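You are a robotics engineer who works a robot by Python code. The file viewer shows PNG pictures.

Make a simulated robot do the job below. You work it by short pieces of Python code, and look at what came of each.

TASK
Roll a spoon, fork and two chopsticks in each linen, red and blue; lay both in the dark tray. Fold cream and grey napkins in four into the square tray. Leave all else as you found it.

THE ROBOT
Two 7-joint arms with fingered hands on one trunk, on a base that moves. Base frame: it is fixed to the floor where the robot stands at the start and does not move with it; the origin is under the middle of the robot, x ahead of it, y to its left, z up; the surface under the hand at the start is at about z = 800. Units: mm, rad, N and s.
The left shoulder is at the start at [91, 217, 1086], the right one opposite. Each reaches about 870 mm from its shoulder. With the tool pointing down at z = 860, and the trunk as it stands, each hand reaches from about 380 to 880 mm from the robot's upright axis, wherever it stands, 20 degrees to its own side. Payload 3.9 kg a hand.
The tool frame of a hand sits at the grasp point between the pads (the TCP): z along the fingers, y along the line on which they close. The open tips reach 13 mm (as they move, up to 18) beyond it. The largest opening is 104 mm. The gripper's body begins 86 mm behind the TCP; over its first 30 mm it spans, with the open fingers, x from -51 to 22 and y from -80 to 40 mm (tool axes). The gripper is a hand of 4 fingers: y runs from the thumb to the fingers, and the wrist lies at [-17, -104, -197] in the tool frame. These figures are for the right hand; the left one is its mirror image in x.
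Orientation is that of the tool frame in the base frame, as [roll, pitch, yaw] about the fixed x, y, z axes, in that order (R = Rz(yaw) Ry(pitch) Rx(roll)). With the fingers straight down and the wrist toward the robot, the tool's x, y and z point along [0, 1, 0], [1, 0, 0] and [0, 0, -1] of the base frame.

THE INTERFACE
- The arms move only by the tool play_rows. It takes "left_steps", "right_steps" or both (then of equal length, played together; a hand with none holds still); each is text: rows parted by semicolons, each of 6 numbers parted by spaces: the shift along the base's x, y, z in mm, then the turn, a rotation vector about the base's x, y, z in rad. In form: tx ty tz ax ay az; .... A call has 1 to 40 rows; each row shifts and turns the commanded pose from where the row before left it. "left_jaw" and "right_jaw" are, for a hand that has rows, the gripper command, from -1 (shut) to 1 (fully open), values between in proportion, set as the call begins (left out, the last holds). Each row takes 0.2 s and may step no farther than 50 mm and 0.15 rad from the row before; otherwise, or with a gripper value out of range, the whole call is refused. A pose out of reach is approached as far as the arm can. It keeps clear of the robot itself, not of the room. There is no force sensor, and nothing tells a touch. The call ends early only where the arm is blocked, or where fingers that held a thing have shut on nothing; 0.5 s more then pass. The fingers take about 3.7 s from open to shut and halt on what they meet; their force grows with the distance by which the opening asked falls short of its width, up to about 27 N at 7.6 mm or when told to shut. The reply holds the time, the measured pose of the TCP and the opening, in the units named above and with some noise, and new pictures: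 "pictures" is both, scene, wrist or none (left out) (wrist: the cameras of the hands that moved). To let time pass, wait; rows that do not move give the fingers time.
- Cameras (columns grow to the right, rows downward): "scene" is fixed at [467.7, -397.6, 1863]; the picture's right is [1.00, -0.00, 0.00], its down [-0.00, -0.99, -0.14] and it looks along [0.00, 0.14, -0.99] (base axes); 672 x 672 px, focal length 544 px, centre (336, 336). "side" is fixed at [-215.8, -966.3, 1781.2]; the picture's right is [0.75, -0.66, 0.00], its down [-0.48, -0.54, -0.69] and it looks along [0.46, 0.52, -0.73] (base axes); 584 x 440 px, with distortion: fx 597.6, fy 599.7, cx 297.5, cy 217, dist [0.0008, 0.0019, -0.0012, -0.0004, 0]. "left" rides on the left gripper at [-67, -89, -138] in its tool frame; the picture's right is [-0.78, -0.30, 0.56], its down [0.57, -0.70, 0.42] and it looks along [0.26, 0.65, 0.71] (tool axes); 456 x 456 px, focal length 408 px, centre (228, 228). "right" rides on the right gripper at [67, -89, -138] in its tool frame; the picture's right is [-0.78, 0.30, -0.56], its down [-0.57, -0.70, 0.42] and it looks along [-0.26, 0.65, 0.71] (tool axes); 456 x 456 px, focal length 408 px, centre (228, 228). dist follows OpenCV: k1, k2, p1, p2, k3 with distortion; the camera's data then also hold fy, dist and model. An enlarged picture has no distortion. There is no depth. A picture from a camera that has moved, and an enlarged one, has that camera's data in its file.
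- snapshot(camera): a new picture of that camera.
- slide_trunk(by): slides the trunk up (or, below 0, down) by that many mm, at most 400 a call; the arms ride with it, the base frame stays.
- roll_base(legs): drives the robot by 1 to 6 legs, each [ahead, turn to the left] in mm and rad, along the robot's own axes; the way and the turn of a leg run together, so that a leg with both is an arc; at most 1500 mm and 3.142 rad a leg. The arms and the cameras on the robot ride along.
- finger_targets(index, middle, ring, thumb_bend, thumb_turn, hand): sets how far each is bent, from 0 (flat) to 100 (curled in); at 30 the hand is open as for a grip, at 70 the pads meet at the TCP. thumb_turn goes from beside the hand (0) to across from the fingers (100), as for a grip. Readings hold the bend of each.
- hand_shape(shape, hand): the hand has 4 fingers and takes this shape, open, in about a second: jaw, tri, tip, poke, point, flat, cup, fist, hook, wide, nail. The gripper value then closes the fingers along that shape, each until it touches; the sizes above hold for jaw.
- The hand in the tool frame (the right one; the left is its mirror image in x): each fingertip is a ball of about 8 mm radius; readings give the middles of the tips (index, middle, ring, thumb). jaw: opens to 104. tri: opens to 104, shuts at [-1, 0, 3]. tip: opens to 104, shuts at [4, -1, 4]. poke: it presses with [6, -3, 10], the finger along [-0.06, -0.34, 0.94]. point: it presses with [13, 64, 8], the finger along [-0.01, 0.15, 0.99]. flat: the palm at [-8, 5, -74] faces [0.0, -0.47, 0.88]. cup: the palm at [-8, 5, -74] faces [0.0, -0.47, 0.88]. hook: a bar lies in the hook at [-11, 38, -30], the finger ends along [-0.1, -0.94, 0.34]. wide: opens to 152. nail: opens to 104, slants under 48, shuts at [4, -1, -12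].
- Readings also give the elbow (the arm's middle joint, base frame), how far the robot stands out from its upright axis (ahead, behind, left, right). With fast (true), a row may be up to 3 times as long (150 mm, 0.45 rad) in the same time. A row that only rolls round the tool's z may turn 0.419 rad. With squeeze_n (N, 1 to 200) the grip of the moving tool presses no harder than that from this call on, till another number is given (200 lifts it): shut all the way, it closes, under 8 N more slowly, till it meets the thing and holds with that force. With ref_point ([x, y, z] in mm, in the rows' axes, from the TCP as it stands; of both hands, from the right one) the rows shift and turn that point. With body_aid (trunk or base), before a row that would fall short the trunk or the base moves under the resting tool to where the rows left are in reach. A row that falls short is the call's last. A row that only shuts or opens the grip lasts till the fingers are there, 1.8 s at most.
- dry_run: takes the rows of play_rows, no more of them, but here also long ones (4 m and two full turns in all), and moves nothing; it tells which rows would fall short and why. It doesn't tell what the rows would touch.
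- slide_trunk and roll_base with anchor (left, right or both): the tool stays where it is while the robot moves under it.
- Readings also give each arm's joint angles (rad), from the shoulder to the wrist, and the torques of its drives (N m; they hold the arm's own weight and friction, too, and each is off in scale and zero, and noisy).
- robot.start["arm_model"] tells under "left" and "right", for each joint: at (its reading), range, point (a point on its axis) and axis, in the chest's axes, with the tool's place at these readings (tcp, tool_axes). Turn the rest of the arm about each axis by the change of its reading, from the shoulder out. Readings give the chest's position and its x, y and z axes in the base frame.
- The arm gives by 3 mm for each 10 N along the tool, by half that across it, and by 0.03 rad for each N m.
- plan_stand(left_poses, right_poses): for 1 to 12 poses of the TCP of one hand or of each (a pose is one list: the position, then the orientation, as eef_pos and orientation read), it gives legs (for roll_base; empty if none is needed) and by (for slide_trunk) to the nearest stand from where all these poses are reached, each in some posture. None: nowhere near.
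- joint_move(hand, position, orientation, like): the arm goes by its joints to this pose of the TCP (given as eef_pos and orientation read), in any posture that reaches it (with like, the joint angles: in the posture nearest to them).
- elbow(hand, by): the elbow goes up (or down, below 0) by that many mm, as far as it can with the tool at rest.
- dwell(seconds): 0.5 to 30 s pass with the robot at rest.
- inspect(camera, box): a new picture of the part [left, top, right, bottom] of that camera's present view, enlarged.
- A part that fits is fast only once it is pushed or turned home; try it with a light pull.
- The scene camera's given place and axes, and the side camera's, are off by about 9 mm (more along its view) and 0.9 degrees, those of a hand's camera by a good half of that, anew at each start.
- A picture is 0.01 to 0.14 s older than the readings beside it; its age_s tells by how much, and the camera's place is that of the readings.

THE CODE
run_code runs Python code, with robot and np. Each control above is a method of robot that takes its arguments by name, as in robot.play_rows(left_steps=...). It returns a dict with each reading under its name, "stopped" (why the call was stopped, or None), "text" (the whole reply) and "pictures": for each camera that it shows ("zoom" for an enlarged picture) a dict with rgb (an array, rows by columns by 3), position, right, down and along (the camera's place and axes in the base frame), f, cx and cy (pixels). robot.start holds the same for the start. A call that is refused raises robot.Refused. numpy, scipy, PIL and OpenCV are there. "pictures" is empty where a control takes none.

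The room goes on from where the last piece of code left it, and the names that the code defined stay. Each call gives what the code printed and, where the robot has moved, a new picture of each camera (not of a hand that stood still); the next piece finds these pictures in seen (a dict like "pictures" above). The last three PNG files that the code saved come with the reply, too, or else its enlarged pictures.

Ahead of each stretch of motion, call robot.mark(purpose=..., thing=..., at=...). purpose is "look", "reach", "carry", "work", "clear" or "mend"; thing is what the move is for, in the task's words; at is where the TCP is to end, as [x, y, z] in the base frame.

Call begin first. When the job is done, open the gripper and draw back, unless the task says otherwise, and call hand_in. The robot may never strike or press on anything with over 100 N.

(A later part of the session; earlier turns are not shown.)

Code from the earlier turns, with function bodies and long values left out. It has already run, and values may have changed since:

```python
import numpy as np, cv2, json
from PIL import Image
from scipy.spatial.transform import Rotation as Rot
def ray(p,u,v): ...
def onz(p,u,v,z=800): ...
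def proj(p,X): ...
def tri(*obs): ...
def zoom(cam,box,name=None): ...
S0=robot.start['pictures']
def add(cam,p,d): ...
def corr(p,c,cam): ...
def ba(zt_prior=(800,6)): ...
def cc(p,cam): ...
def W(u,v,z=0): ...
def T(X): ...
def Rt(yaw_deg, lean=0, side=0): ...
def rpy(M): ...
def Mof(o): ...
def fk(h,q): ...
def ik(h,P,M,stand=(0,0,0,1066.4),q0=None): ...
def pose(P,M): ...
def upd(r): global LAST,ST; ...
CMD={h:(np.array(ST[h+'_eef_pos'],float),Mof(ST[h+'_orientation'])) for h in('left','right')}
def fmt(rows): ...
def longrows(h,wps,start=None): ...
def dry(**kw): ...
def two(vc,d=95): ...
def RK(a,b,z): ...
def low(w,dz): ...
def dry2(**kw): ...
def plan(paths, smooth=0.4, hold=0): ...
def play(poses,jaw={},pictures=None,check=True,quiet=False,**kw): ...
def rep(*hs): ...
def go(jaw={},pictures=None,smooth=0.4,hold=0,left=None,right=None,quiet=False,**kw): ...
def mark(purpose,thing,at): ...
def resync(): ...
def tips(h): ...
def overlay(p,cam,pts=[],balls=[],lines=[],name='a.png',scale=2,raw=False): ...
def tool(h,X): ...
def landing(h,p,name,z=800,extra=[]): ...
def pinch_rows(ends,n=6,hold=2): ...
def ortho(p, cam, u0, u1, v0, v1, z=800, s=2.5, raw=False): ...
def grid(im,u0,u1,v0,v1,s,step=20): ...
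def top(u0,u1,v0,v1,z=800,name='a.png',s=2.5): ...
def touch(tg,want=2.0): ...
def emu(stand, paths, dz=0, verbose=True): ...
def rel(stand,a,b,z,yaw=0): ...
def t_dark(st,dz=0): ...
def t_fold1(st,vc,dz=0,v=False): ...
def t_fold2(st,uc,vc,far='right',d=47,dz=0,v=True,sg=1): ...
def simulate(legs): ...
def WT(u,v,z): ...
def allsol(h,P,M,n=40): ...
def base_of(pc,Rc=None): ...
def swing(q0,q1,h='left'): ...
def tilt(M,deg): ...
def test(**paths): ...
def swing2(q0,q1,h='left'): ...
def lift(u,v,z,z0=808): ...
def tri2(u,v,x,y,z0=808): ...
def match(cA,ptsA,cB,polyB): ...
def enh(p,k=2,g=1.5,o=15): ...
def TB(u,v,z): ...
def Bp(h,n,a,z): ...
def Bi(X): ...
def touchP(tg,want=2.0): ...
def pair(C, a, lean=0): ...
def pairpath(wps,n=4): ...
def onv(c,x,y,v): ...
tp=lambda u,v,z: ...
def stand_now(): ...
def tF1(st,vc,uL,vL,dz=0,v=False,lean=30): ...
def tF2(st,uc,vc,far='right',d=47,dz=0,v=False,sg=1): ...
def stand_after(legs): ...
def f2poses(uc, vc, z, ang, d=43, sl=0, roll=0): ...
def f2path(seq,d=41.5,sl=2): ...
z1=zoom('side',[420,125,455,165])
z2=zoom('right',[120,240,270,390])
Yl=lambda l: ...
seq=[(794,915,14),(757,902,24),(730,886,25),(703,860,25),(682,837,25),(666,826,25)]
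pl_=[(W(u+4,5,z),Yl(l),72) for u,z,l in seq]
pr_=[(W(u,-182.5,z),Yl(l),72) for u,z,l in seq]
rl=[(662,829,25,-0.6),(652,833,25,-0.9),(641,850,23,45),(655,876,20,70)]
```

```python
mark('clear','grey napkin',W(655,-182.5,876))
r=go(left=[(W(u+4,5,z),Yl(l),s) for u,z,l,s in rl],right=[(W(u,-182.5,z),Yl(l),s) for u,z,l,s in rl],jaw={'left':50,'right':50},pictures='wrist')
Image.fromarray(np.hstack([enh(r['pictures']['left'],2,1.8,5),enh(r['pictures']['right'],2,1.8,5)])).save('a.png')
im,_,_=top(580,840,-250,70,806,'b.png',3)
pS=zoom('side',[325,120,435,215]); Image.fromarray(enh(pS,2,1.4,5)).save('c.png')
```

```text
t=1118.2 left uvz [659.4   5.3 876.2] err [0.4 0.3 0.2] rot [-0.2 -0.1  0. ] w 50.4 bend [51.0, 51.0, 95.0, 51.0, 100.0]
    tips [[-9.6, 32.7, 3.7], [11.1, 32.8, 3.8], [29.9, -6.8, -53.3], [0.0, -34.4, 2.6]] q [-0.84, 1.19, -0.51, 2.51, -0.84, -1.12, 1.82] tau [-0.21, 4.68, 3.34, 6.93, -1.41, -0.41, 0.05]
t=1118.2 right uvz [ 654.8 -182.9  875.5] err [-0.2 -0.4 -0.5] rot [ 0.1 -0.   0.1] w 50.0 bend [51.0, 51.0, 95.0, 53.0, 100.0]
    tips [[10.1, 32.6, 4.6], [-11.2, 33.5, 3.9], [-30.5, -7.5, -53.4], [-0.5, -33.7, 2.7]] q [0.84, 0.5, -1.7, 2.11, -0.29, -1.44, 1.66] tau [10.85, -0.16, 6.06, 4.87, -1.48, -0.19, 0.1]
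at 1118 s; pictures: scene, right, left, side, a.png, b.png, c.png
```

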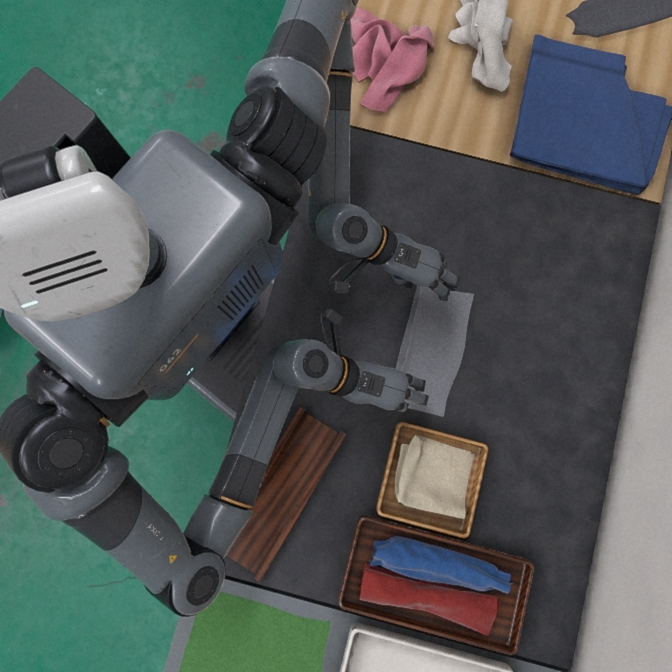

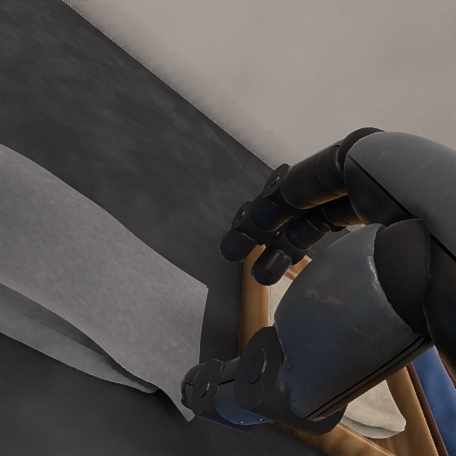

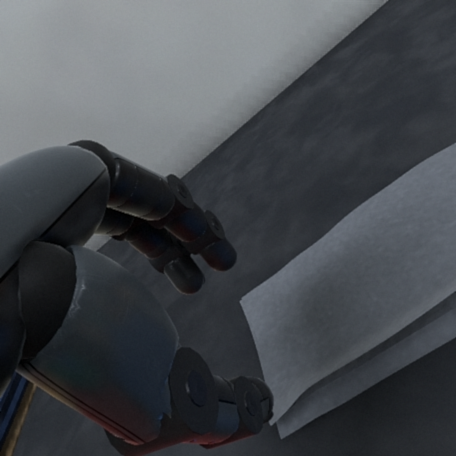

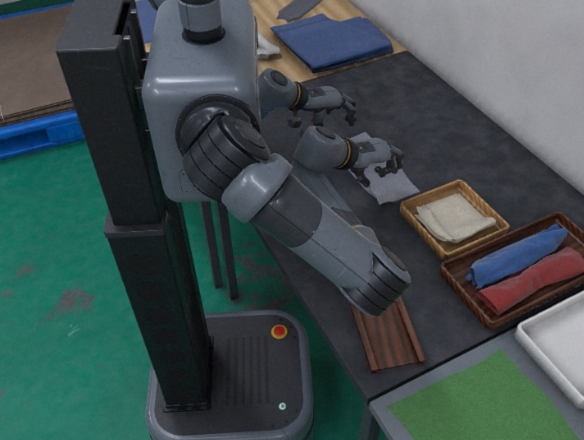

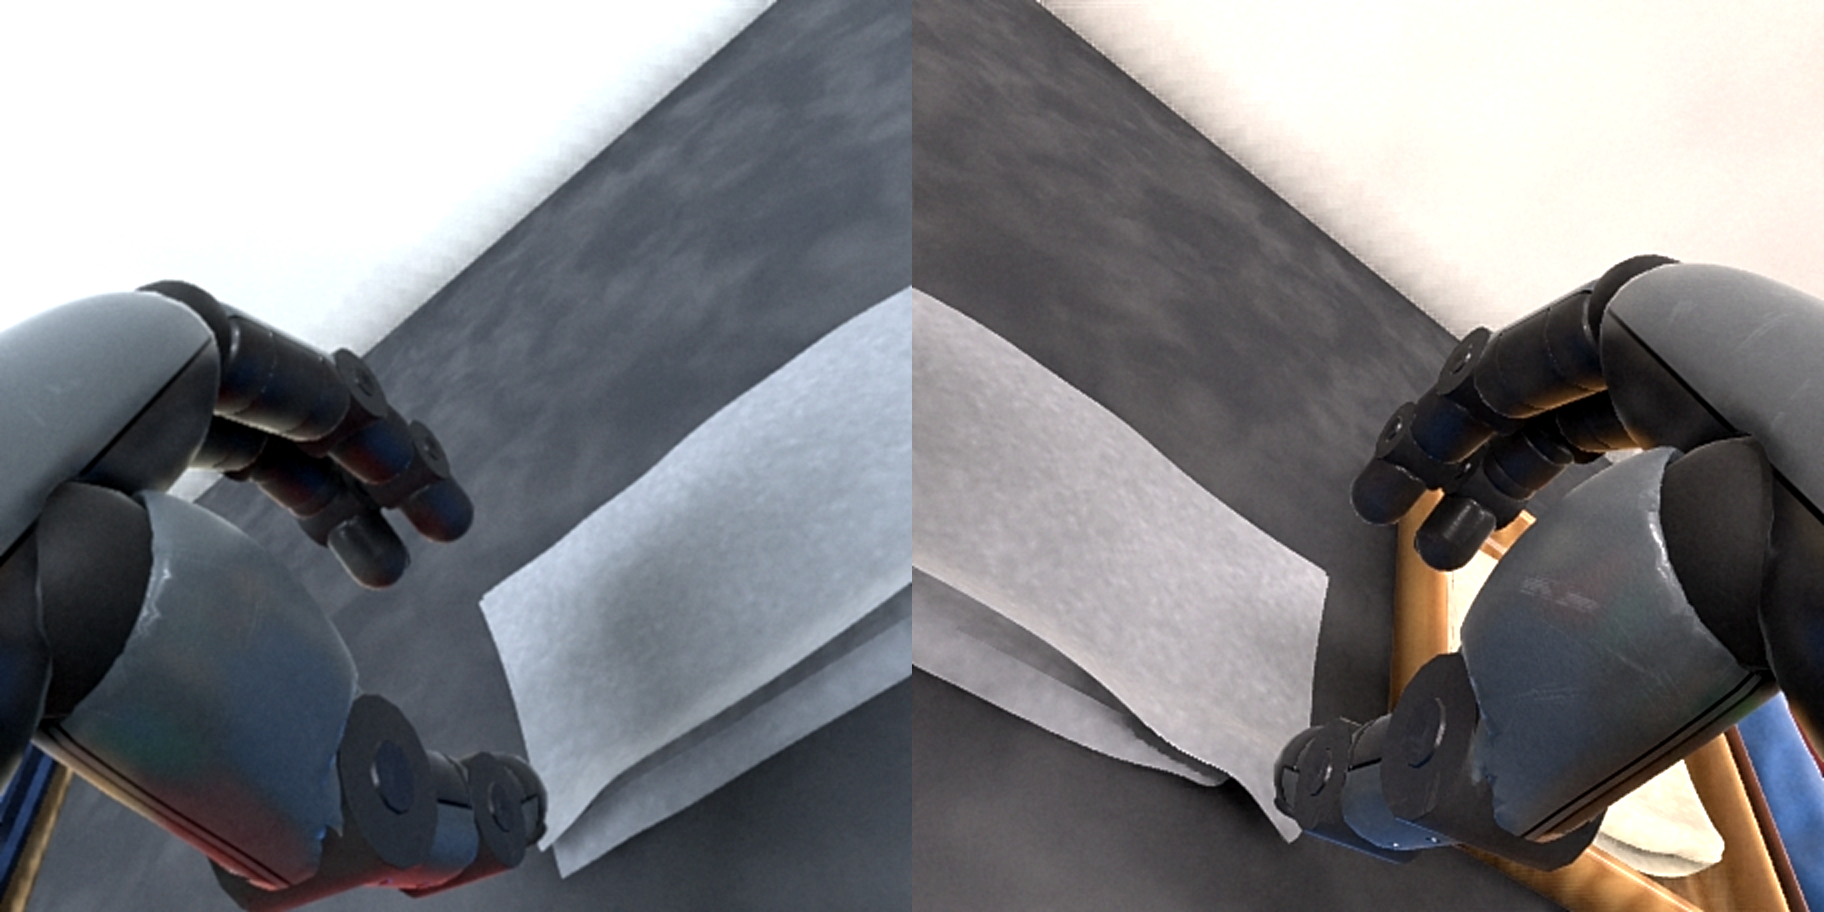

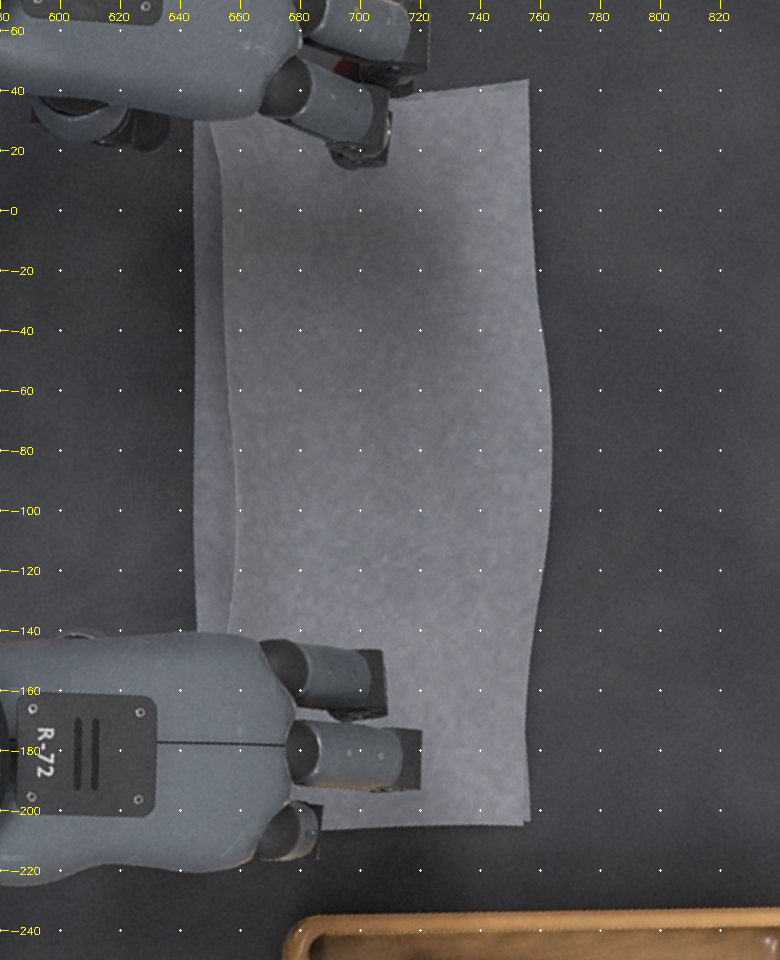

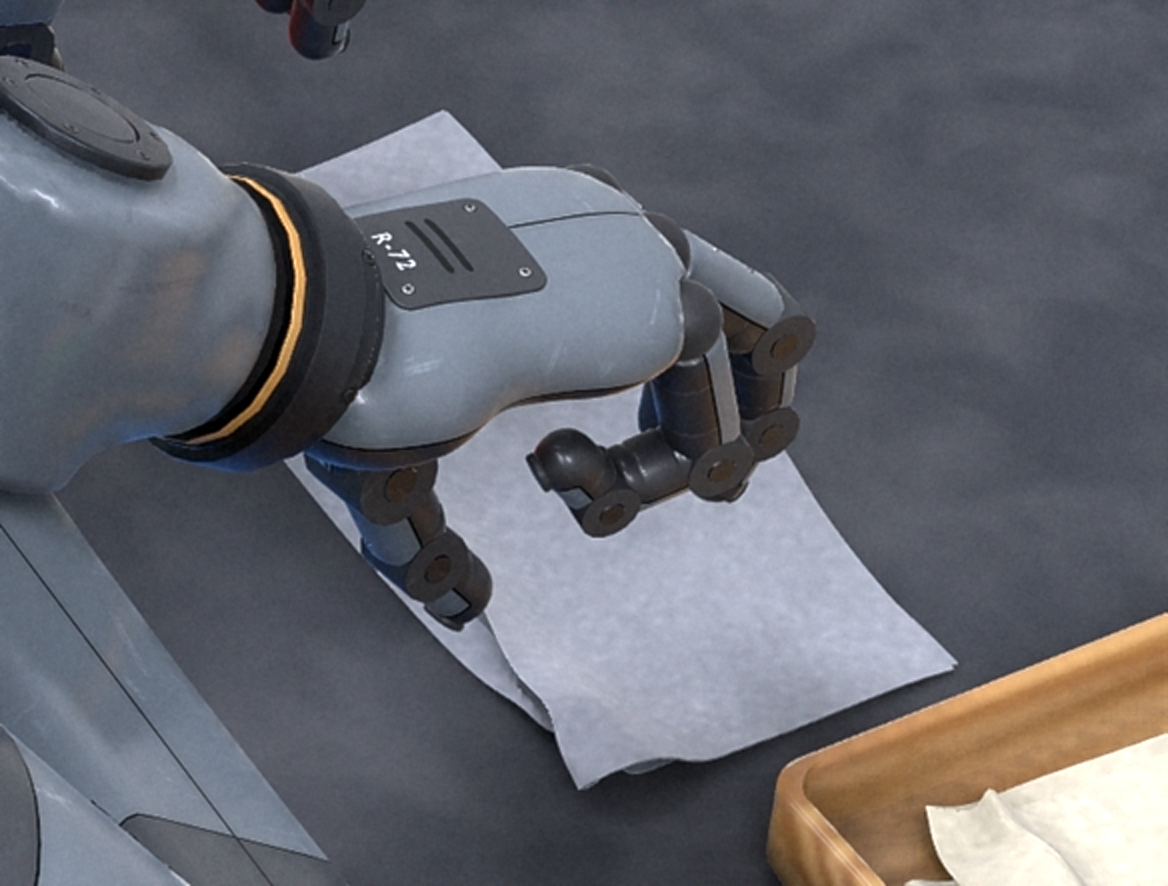

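```python
pL=r['pictures']['left']; pR=r['pictures']['right']; cL=cc(pL,'left'); cR=cc(pR,'right'); cs=cc(S0['scene'],'scene')
offL=T(onz(cL,480/2,602/2,802))-[756,43.5,802]; offR=T(onz(cR,416/2,574/2,802))-[756.5,-204,802]; print(offL,offR)
def sh(c,o): d=dict(c); d['position']=np.array(c['position'])-W(o[0],o[1]); return d
cL2,cR2=sh(cL,offL),sh(cR,offR)
up_=np.array([(652,20),(654,0),(655,-40),(657,-70),(659,-100),(658,-125),(656,-140)],float); lo_=np.array([(644.5,25),(645,-40),(644.5,-100),(645.5,-140)],float)
pu=proj(cs,np.array([W(*x,806) for x in up_])); pl0=proj(cs,np.array([W(*x,806) for x in lo_]))
print('upper lip');match(cL2,np.array([(620,776),(720,712),(820,642),(905,585)])/2,cs,pu); match(cR2,np.array([(5,570),(110,628),(190,685)])/2,cs,pu)
print('lower lip');match(cL2,np.array([(640,832),(760,763),(900,685)])/2,cs,pl0); match(cR2,np.array([(5,667),(100,715)])/2,cs,pl0)
z1=zoom('left',[255,270,441,456]); Image.fromarray(enh(z1,2,2.3,5)).save('a.png')
z2=zoom('right',[30,266,220,456]); Image.fromarray(enh(z2,2,2.0,5)).save('b.png')
z3=zoom('side',[365,175,405,205]); Image.fromarray(enh(z3,2,1.6,5)).save('c.png')
```

```text
[ 5.6 -5.   0. ] [-0.5 -7.6  0. ]
upper lip
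[310. 388.] [652.4   7.3 813.8] [0.1, 0.1] [419. 297.]
[360. 356.] [653.9 -21.7 813.2] [0.2, 0.2] [416. 311.]
[410. 321.] [654.7 -49.7 815.3] [0.0, 0.0] [413. 325.]
[452.5 292.5] [656.3 -71.9 815. ] [0.1, 0.1] [411. 336.]
[  2.5 285. ] [657.7 -92.5 813.9] [0.0, 0.0] [409. 346.]
[ 55. 314.] [ 657.6 -118.6  814.3] [0.0, 0.0] [405. 359.]
[ 95.  342.5] [ 655.2 -141.1  813.7] [0.3, 0.3] [401. 370.]
lower lip
[320. 416.] [645.  12. 802.] [0.2, 0.2] [415. 294.]
[380.  381.5] [645.3 -22.2 801.9] [0.0, 0.0] [411. 311.]
[450.  342.5] [645.3 -58.  801.5] [0.0, 0.0] [406. 328.]
[  2.5 333.5] [ 645.  -104.6  802. ] [0.1, 0.1] [400. 351.]
[ 50.  357.5] [ 645.7 -128.   801.5] [0.1, 0.1] [397. 363.]
at 1118 s; pictures: a.png, b.png, c.png
```

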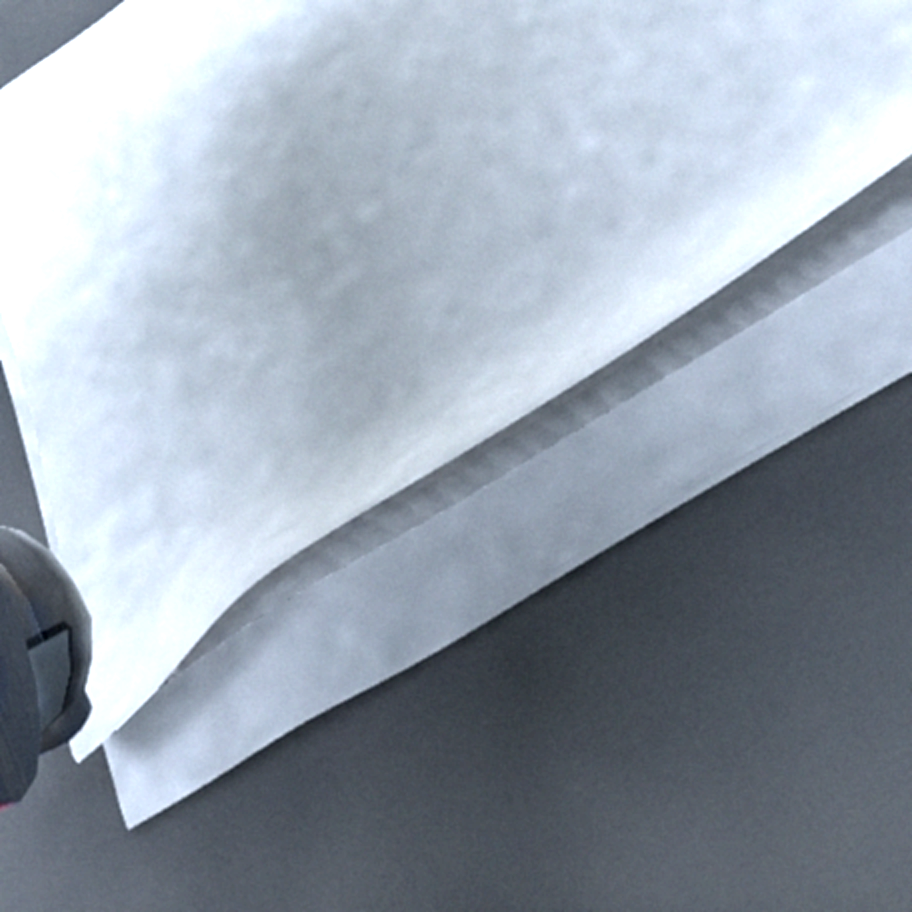

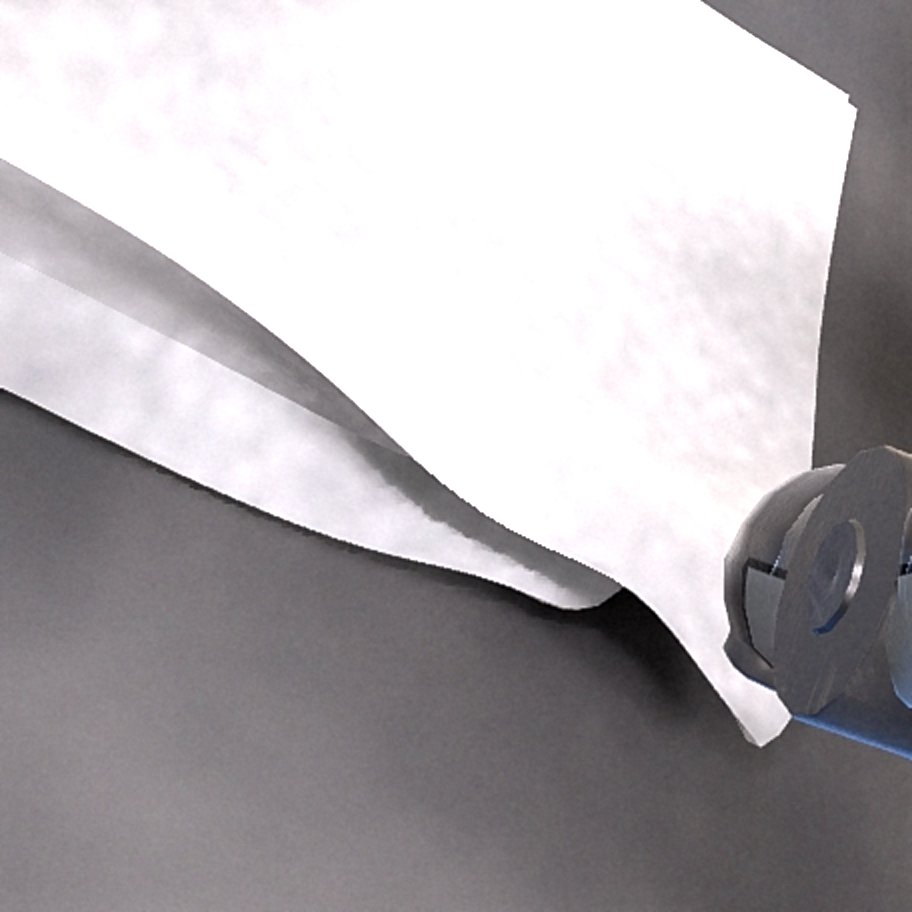

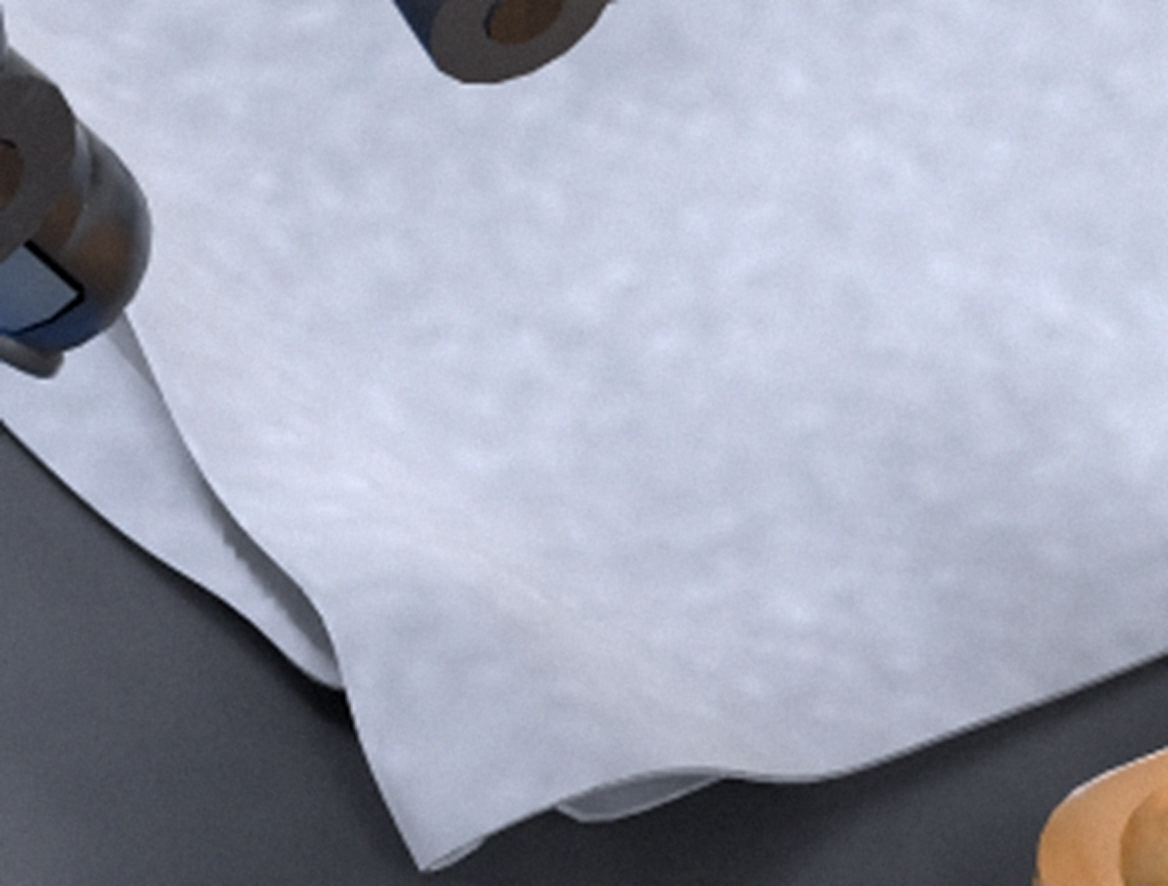

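```python
print({h:(np.round(T(CMD[h][0]),1)) for h in CMD} if isinstance(CMD,dict) else CMD)
```

```text
{'left': array([659.,   5., 876.]), 'right': array([ 655. , -182.5,  876. ])}
at 1118 s; pictures: none, as the robot has not moved
```

```python
im,uu,vv=top(580,900,-430,90,z=803,name='a.png',s=2)
p=robot.snapshot(camera='side')['pictures']['side']
px=proj(cc(p,'side'),np.array([W(u,v,805) for u in(620,860) for v in(-410,60)]))
lo,hi=px.min(0),px.max(0); c=(lo+hi)/2; h=max(hi-lo)/2+5
z=zoom('side',[c[0]-h,c[1]-h,c[0]+h,c[1]+h],'b.png')
pl=robot.snapshot(camera='left')['pictures']['left']; pr=robot.snapshot(camera='right')['pictures']['right']
Image.fromarray(np.hstack([pl['rgb'],pr['rgb']])).save('c.png')
```

```text
at 1118 s; pictures: a.png, b.png, c.png
```

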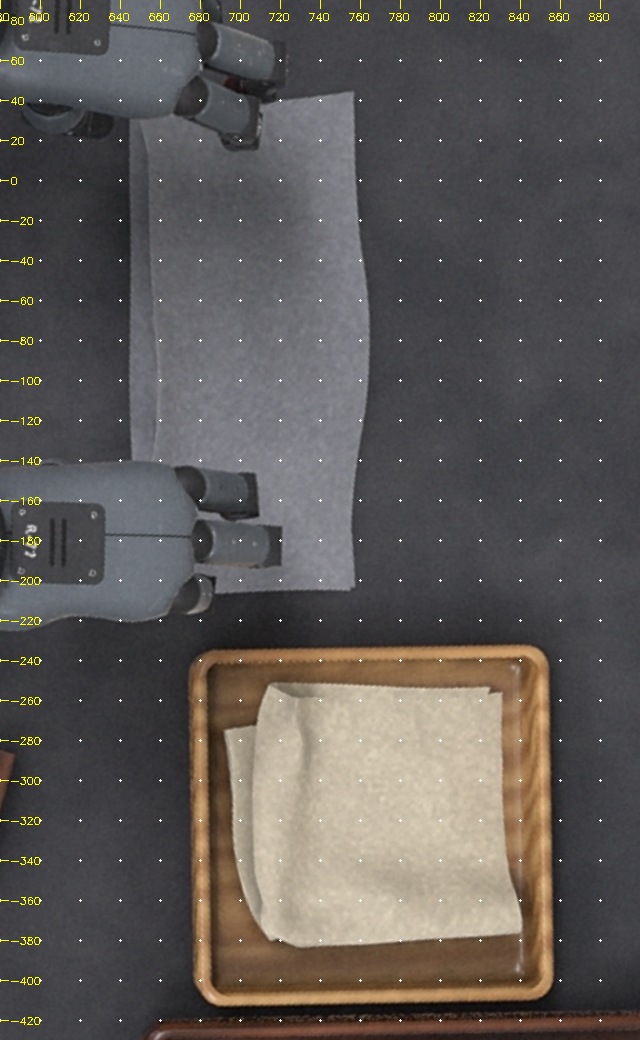

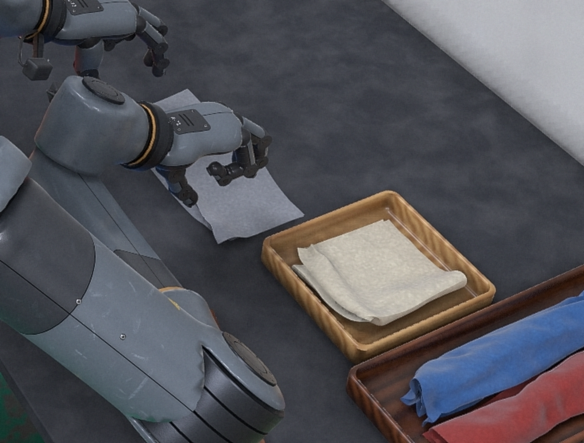

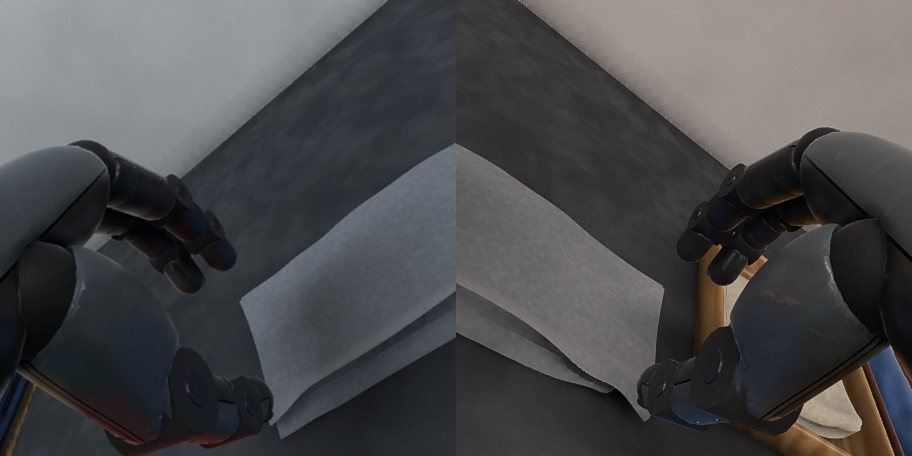

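```python
uc,vc,ang=706.5,-82,2
a=f2poses(uc,vc,862,ang,46,2); b=f2poses(uc,vc,840,ang,41.5,2)
Lp=[(W(uc+30,vc+70,880),Rt(-60,4),110),(*a['left'],90),(*b['left'],50)]
Rp=[(W(uc-58,vc-75,880),Rt(32,4),110),(*a['right'],90),(*b['right'],50)]
test(left=Lp,right=Rp)
```

```text
17 every row is in reach
at 1118 s; pictures: scene, side
```

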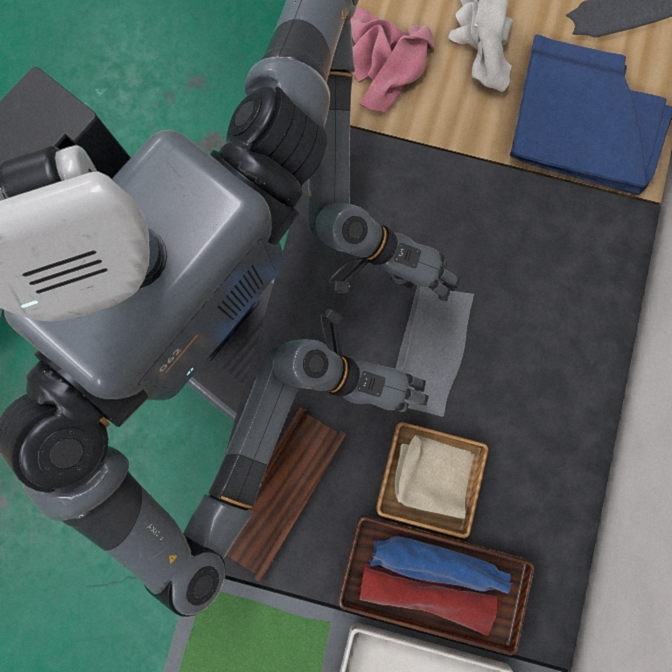

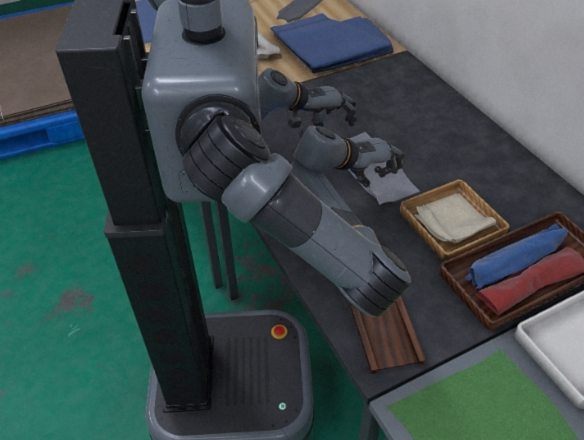

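```python
mark('reach','grey napkin',W(uc,vc,812))
r=go(left=Lp,right=Rp,pictures='wrist')
ims=[]
for h in('left','right'):
    im,uu,vv=ortho(r['pictures'][h],h,610,800,-230,70,803,2.5,raw=True); ims.append(grid(im,610,800,-230,70,2.5))
Image.fromarray(np.hstack(ims)).save('a.png')
for h in('left','right'): print(h,np.round([T(t) for t in tips(h)],1))
```

```text
t=1122.4 left uvz [748.1 -79.4 839.3] err [ 0.1  1.2 -0.7] rot [ 0.2 -0.1  0.1] w 50.4 bend [51.0, 51.0, 95.0, 51.0, 100.0]
    tips [[-9.6, 32.7, 3.7], [11.1, 32.8, 3.8], [29.9, -6.8, -53.3], [0.0, -34.4, 2.6]] q [0.46, 1.57, -0.98, 2.2, 1.64, -0.55, -0.55] tau [9.3, 8.54, 8.25, 1.41, -0.69, 0.54, 0.01]
t=1122.4 right uvz [664.9 -82.9 839.6] err [-0.1  0.5 -0.4] rot [ 0.1 -0.   0.1] w 50.4 bend [51.0, 51.0, 95.0, 53.0, 100.0]
    tips [[10.1, 32.6, 4.6], [-11.2, 33.5, 3.9], [-30.5, -7.5, -53.4], [-0.5, -33.7, 2.7]] q [2.03, 0.03, -2.3, 1.69, 1.04, 0.3, 0.64] tau [13.41, 8.13, 4.83, -3.5, 0.04, 0.42, 0.08]
left [[ 739.6 -112.4  835.6]
 [ 760.2 -111.7  834.8]
 [ 779.4  -72.   891.7]
 [ 746.7  -45.   837.1]]
right [[ 653.8  -50.7  834.5]
 [ 675.   -49.1  835.9]
 [ 693.8  -89.1  894.1]
 [ 666.7 -116.6  837.1]]
at 1122 s; pictures: scene, right, left, side, a.png
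```

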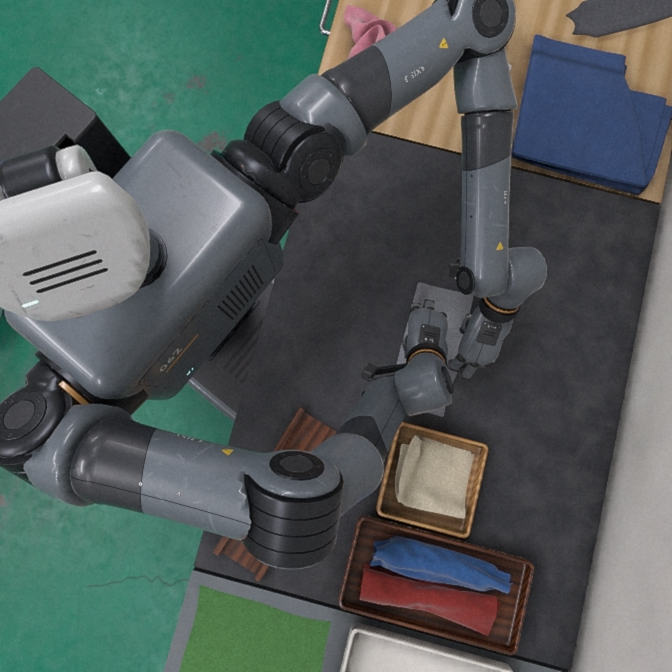

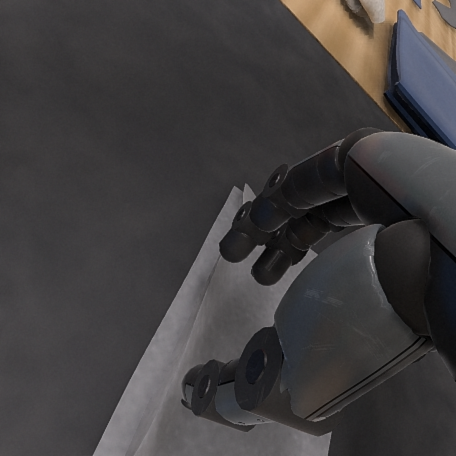

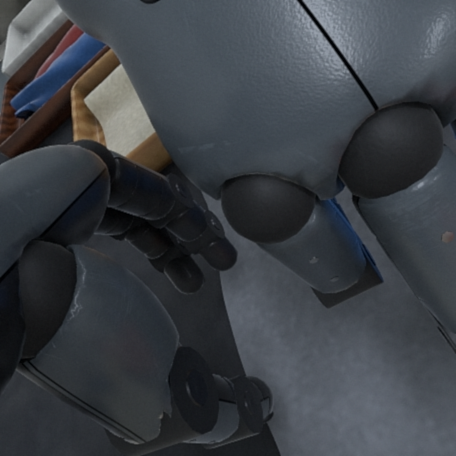

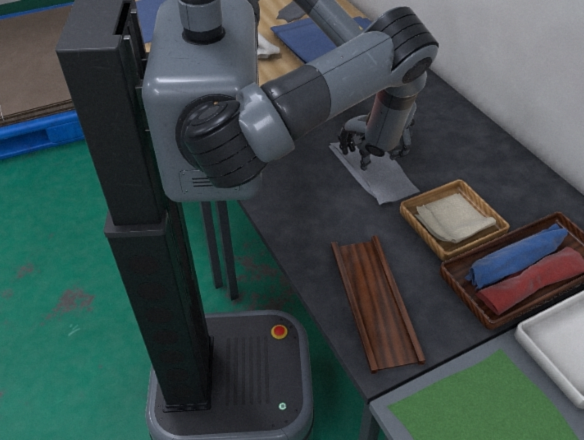

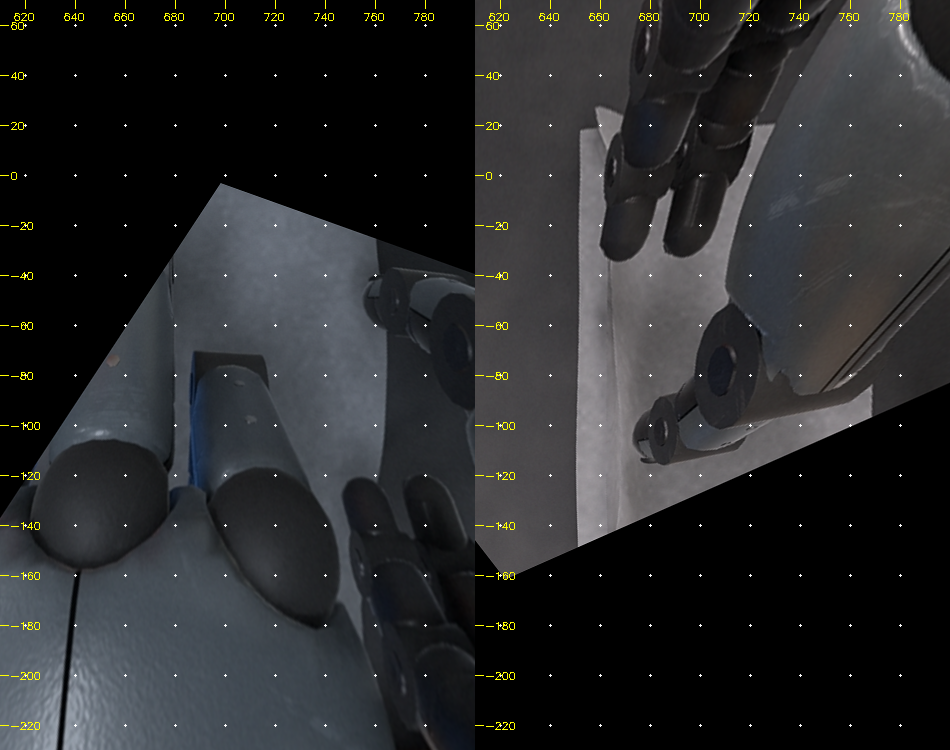

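```python
from PIL import ImageDraw
outs=[]
for cam,box in(('scene',[385,275,505,425]),('side',[320,120,430,215])):
    if cam=='scene': box=[375,275,525,425]
    p=zoom(cam,box); q=cc(p,cam); I=Image.fromarray(p['rgb']).convert('RGB'); k=800/I.width; I=I.resize((800,int(I.height*k)),Image.LANCZOS); d=ImageDraw.Draw(I)
    for h,col in(('left','red'),('right','lime')):
        for t in tips(h):
            x,y=proj(q,np.array(t))*k; d.ellipse([x-3,y-3,x+3,y+3],outline=col)
    I.save('a.png' if cam=='scene' else 'b.png')
for z in(798,801,804):
    q=r['pictures']['right']; print(z,[np.round(T(onz(q,np.array(px,float),z)),1) for px in([234,186],[247,183])])
print(np.round(T(r['pictures']['right']['position'])))
```

```text
Traceback (most recent call last):
  File "code302", line 12, in <module>
    q=r['pictures']['right']; print(z,[np.round(T(onz(q,np.array(px,float),z)),1) for px in([234,186],[247,183])])
                                                  ~~~^^^^^^^^^^^^^^^^^^^^^^^^
  File "code2", line 7, in onz
    o,d=ray(p,u,v); return o+d*(z-o[2])/d[2]
        ~~~^^^^^^^
  File "code2", line 4, in ray
    d=np.array(p['along'])+np.array(p['right'])*(u-p['cx'])/p['f']+np.array(p['down'])*(v-p['cy'])/p.get('fy',p['f'])
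                           ~~~~~~~~~~~~~~~~~~~~^^~~~~~~~~~~
ValueError: operands could not be broadcast together with shapes (3,) (2,)
at 1122 s; pictures: a.png, b.png
```

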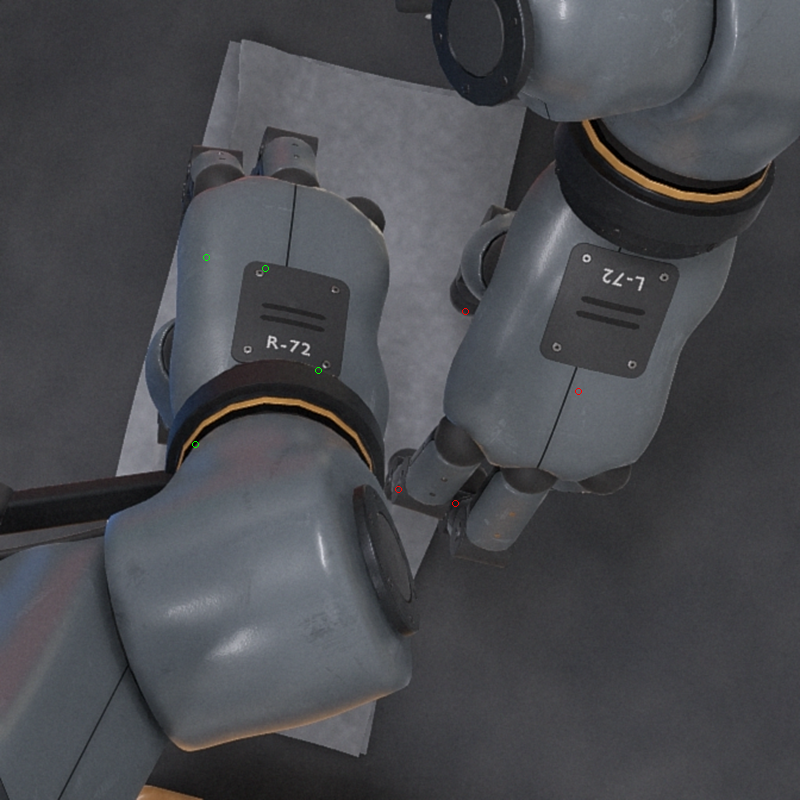

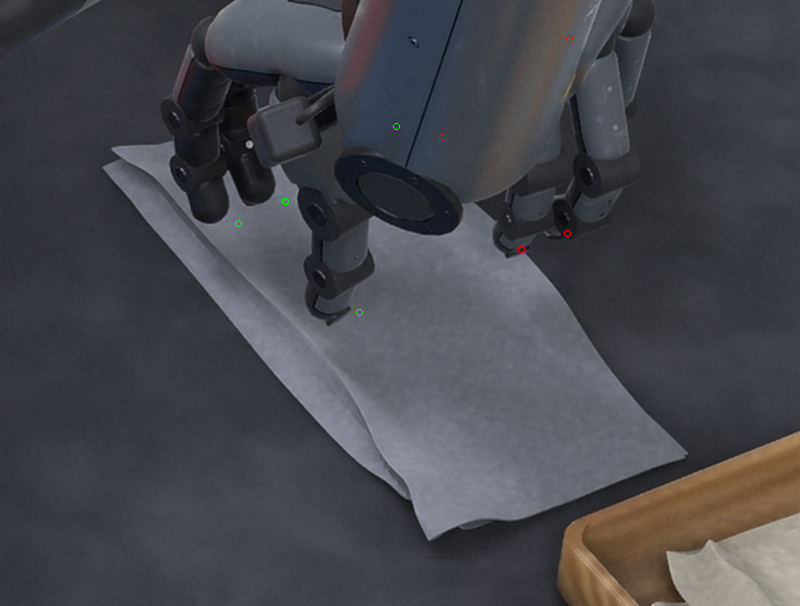

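```python
ps=zoom('scene',[375,275,525,425]); qs=cc(ps,'scene'); ks=800/ps['rgb'].shape[1]
pd=zoom('side',[320,120,430,215]); qd=cc(pd,'side'); kd=800/pd['rgb'].shape[1]
for n,px in dict(nl_low=(230,42),nl_up=(242,40),fr=(363,753)).items(): print('scene',n,np.round(T(onz(qs,px[0]/ks,px[1]/ks,803)),1))
for n,px,z in (('nl_low',(104,166),802),('nl_up',(112,147),808),('nr',(430,541),804),('nr_low',(410,498),802),('fr',(686,455),804)): print('side',n,np.round(T(onz(qd,px[0]/kd,px[1]/kd,z)),1))
for h,i,px in(('right',0,(209,205)),('right',1,(256,187)),('right',3,(328,299)),('left',0,(511,236))):
    t=tips(h)[i]; print(h,i,np.round(T(t),1),np.round(np.array(T(onz(qd,px[0]/kd,px[1]/kd,t[2]+1)))-np.array(T(t)),1))
t=tips('left')[3]; print('left thumb scene',np.round(np.array(T(onz(qs,468/ks,292/ks,t[2])))-np.array(T(t)),1))
for z in(798,801,804):
    q=r['pictures']['right']; print(z,[np.round(T(onz(q,*px,z)),1) for px in([234,186],[247,183])])
```

```text
scene nl_low [644.9  36.3 803. ]
scene nl_up [649.   38.2 803. ]
scene fr [ 756.1 -203.1  803. ]
side nl_low [644.2  35.6 802. ]
side nl_up [649.   38.2 808. ]
side nr [ 647.2 -202.1  804. ]
side nr_low [ 653.6 -178.6  802. ]
side fr [ 753.6 -206.6  804. ]
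right 0 [653.8 -50.7 834.5] [-5.4 13.2  1. ]
right 1 [675.  -49.1 835.9] [-6.5 11.1  1. ]
right 3 [ 666.7 -116.6  837.1] [-7.3 10.5  1. ]
left 0 [ 739.6 -112.4  835.6] [-0.3  7.1  1. ]
left thumb scene [-0.8  7.1  0. ]
798 [array([653.4,  23.2, 798. ]), array([660.8,  34.1, 798. ])]
801 [array([652.5,  19.8, 801. ]), array([659.7,  30.6, 801. ])]
804 [array([651.5,  16.5, 804. ]), array([658.6,  27.1, 804. ])]
at 1122 s; pictures: 1686_zoom.png, 1687_zoom.png
```

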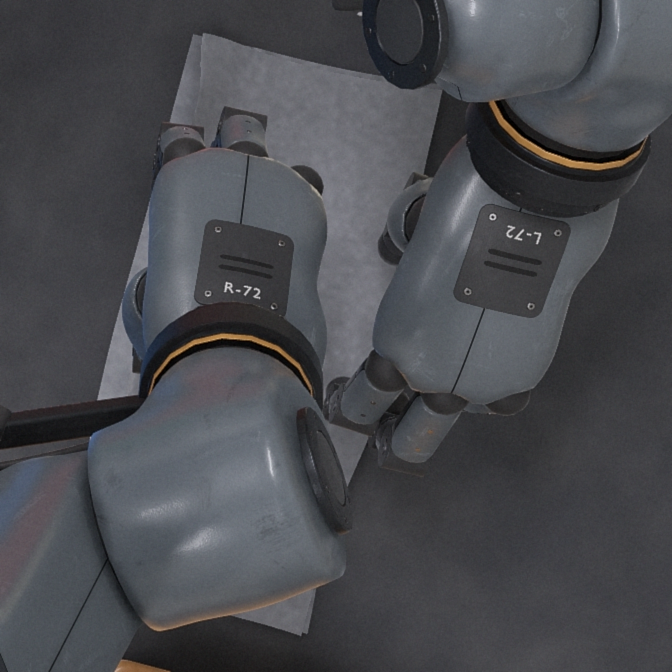

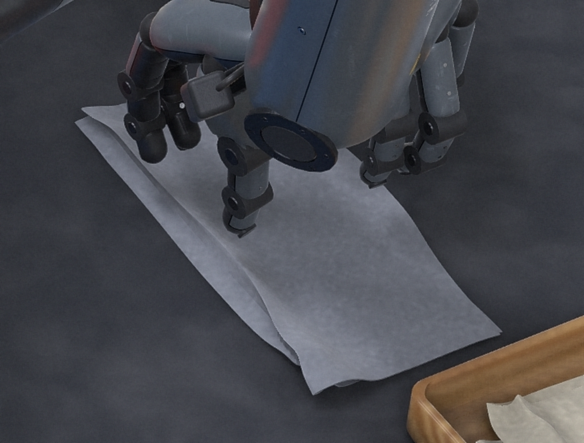

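```python
def g2poses(uc,vc,z,ang,roll=0,d=40,sl=2,yo=-3.2):
    e=W(np.cos(np.radians(ang)),np.sin(np.radians(ang))); C=W(uc,vc,z)
    Rr=Rot.from_rotvec(e*np.radians(roll)).as_matrix()
    return {'left':(C+d*e,Rr@Rt(-106+ang+yo,-0.4,-sl)),'right':(C-d*e,Rr@Rt(74+ang+yo,-0.4,-sl))}
def g2path(seq,**k):
    out={'left':[],'right':[]}
    for u,v,z,ang,roll,sp in seq:
        q=g2poses(u,v,z,ang,roll,**k)
        for h in out: out[h].append((*q[h],sp))
    return out
uc,vc,ang=707.5,-82.2,5.2
ok=test(**g2path([(uc,vc,821,ang,0,70),(uc,vc,812,ang,0,25)]))
if ok:
    touchP(g2poses(uc,vc,812,ang),want=2.4); rep('left','right')
    zoom('side',[320,120,430,215],'b.png')
    pl=robot.snapshot(camera='left')['pictures']['left']; pr=robot.snapshot(camera='right')['pictures']['right']
    Image.fromarray(np.hstack([pl['rgb'],pr['rgb']])).save('c.png')
```

```text
6 every row is in reach
give {'left': 0.4, 'right': 0.0} {'left': 812.0, 'right': 812.0}
give {'left': 2.1, 'right': 0.9} {'left': 810.0, 'right': 810.0}
give {'left': 2.0, 'right': 3.0} {'left': 810.0, 'right': 808.0}
t=1124.9 left uvz [747.2 -78.  812. ] err [-0.1  0.6  2. ] rot [-0.  -0.2  0.1] w 50.4 bend [51.0, 51.0, 95.0, 51.0, 100.0]
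    tips [[-10.7, 32.4, 4.1], [11.1, 32.8, 3.8], [29.9, -6.8, -53.3], [0.0, -34.4, 2.6]] q [0.44, 1.51, -1.01, 2.15, 1.59, -0.53, -0.57] tau [8.71, 8.48, 6.69, 2.28, -0.7, 0.08, 0.02]
t=1124.9 right uvz [667.2 -85.8 811. ] err [-0.5  0.   3. ] rot [-0.2 -0.1  0.1] w 50.4 bend [51.0, 51.0, 95.0, 51.0, 100.0]
    tips [[10.1, 32.6, 4.6], [-11.2, 33.5, 3.9], [-30.5, -7.5, -53.4], [-0.4, -34.4, 3.8]] q [1.94, -0.0, -2.33, 1.62, 1.03, 0.28, 0.61] tau [11.84, 5.61, 2.62, -2.48, -0.03, -0.14, 0.03]
at 1125 s; pictures: scene, right, left, side, b.png, c.png
```

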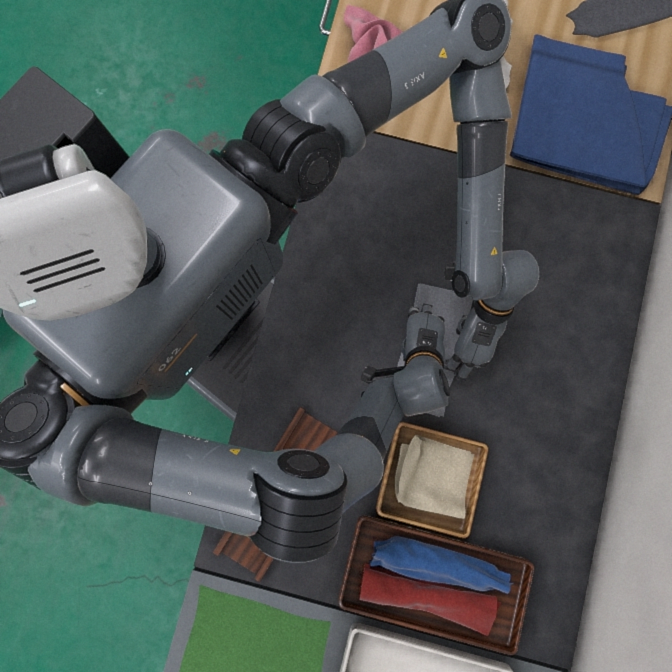

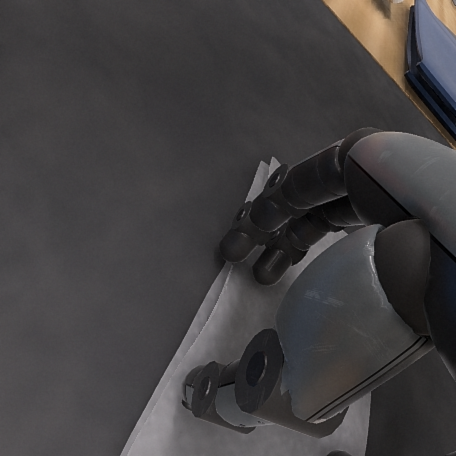

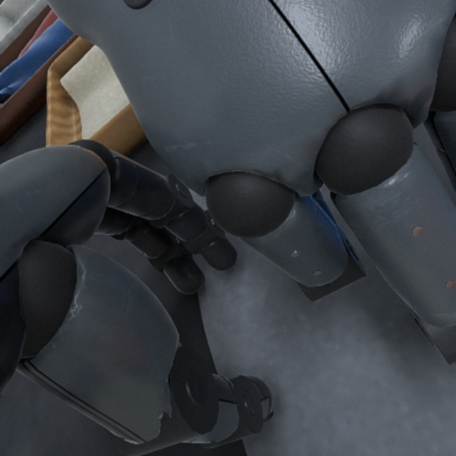

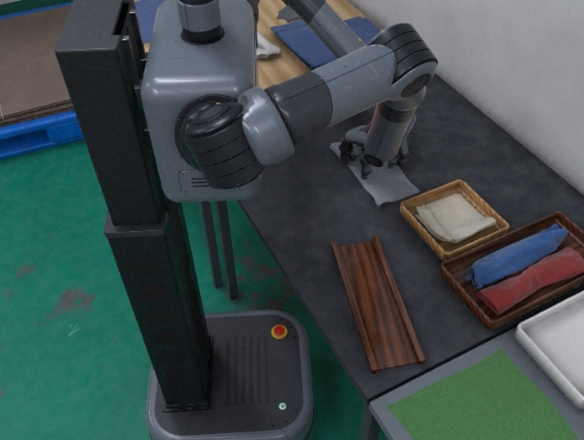

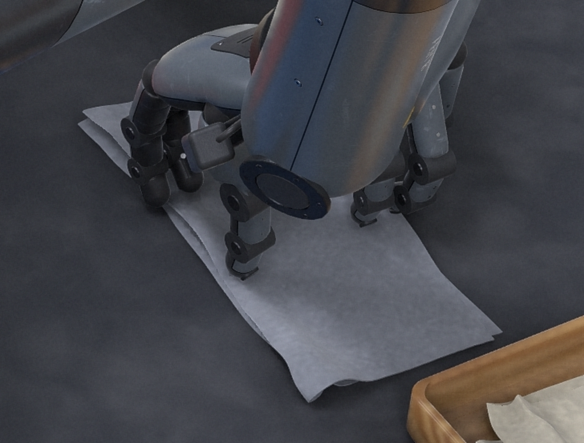

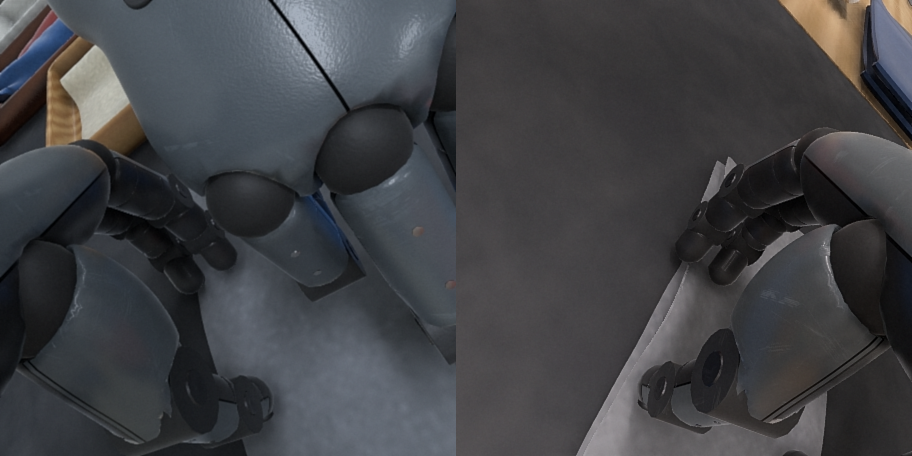

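```python
mark('work','grey napkin',W(uc,vc,810))
r=play(pinch_rows({'left':W(0,0),'right':W(0,0)},n=1,hold=9),jaw={'left':0,'right':0},squeeze_n=20,check=False,pictures='wrist')
zoom('side',[320,120,430,215],'b.png')
zoom('scene',[375,275,525,425],'a.png')
```

```text
t=1129.5 left uvz [746.6 -78.3 813.4] err [-0.7  0.2  3.4] rot [ 0.1 -0.2  0.1] w 0.0 bend [70.0, 71.0, 100.0, 70.0, 100.0]
    tips [[-7.1, 6.1, 4.4], [11.3, 4.0, 5.0], [30.4, -5.3, -65.0], [1.4, -10.5, 4.5]] q [0.44, 1.51, -1.01, 2.15, 1.59, -0.53, -0.56] tau [8.15, 8.58, 6.48, 1.53, -0.74, 0.27, -0.07]
t=1129.5 right uvz [667.6 -86.2 811. ] err [-0.  -0.4  3. ] rot [ 0.1 -0.2  0.1] w 0.0 bend [70.0, 71.0, 100.0, 66.0, 100.0]
    tips [[6.9, 4.5, 5.2], [-11.6, 3.4, 2.7], [-29.7, -5.1, -64.2], [-2.0, -14.4, 2.3]] q [1.94, 0.0, -2.33, 1.62, 1.03, 0.28, 0.6] tau [11.82, 5.59, 2.92, -2.3, -0.13, 0.11, 0.08]
at 1130 s; pictures: scene, right, left, side, b.png, a.png
```

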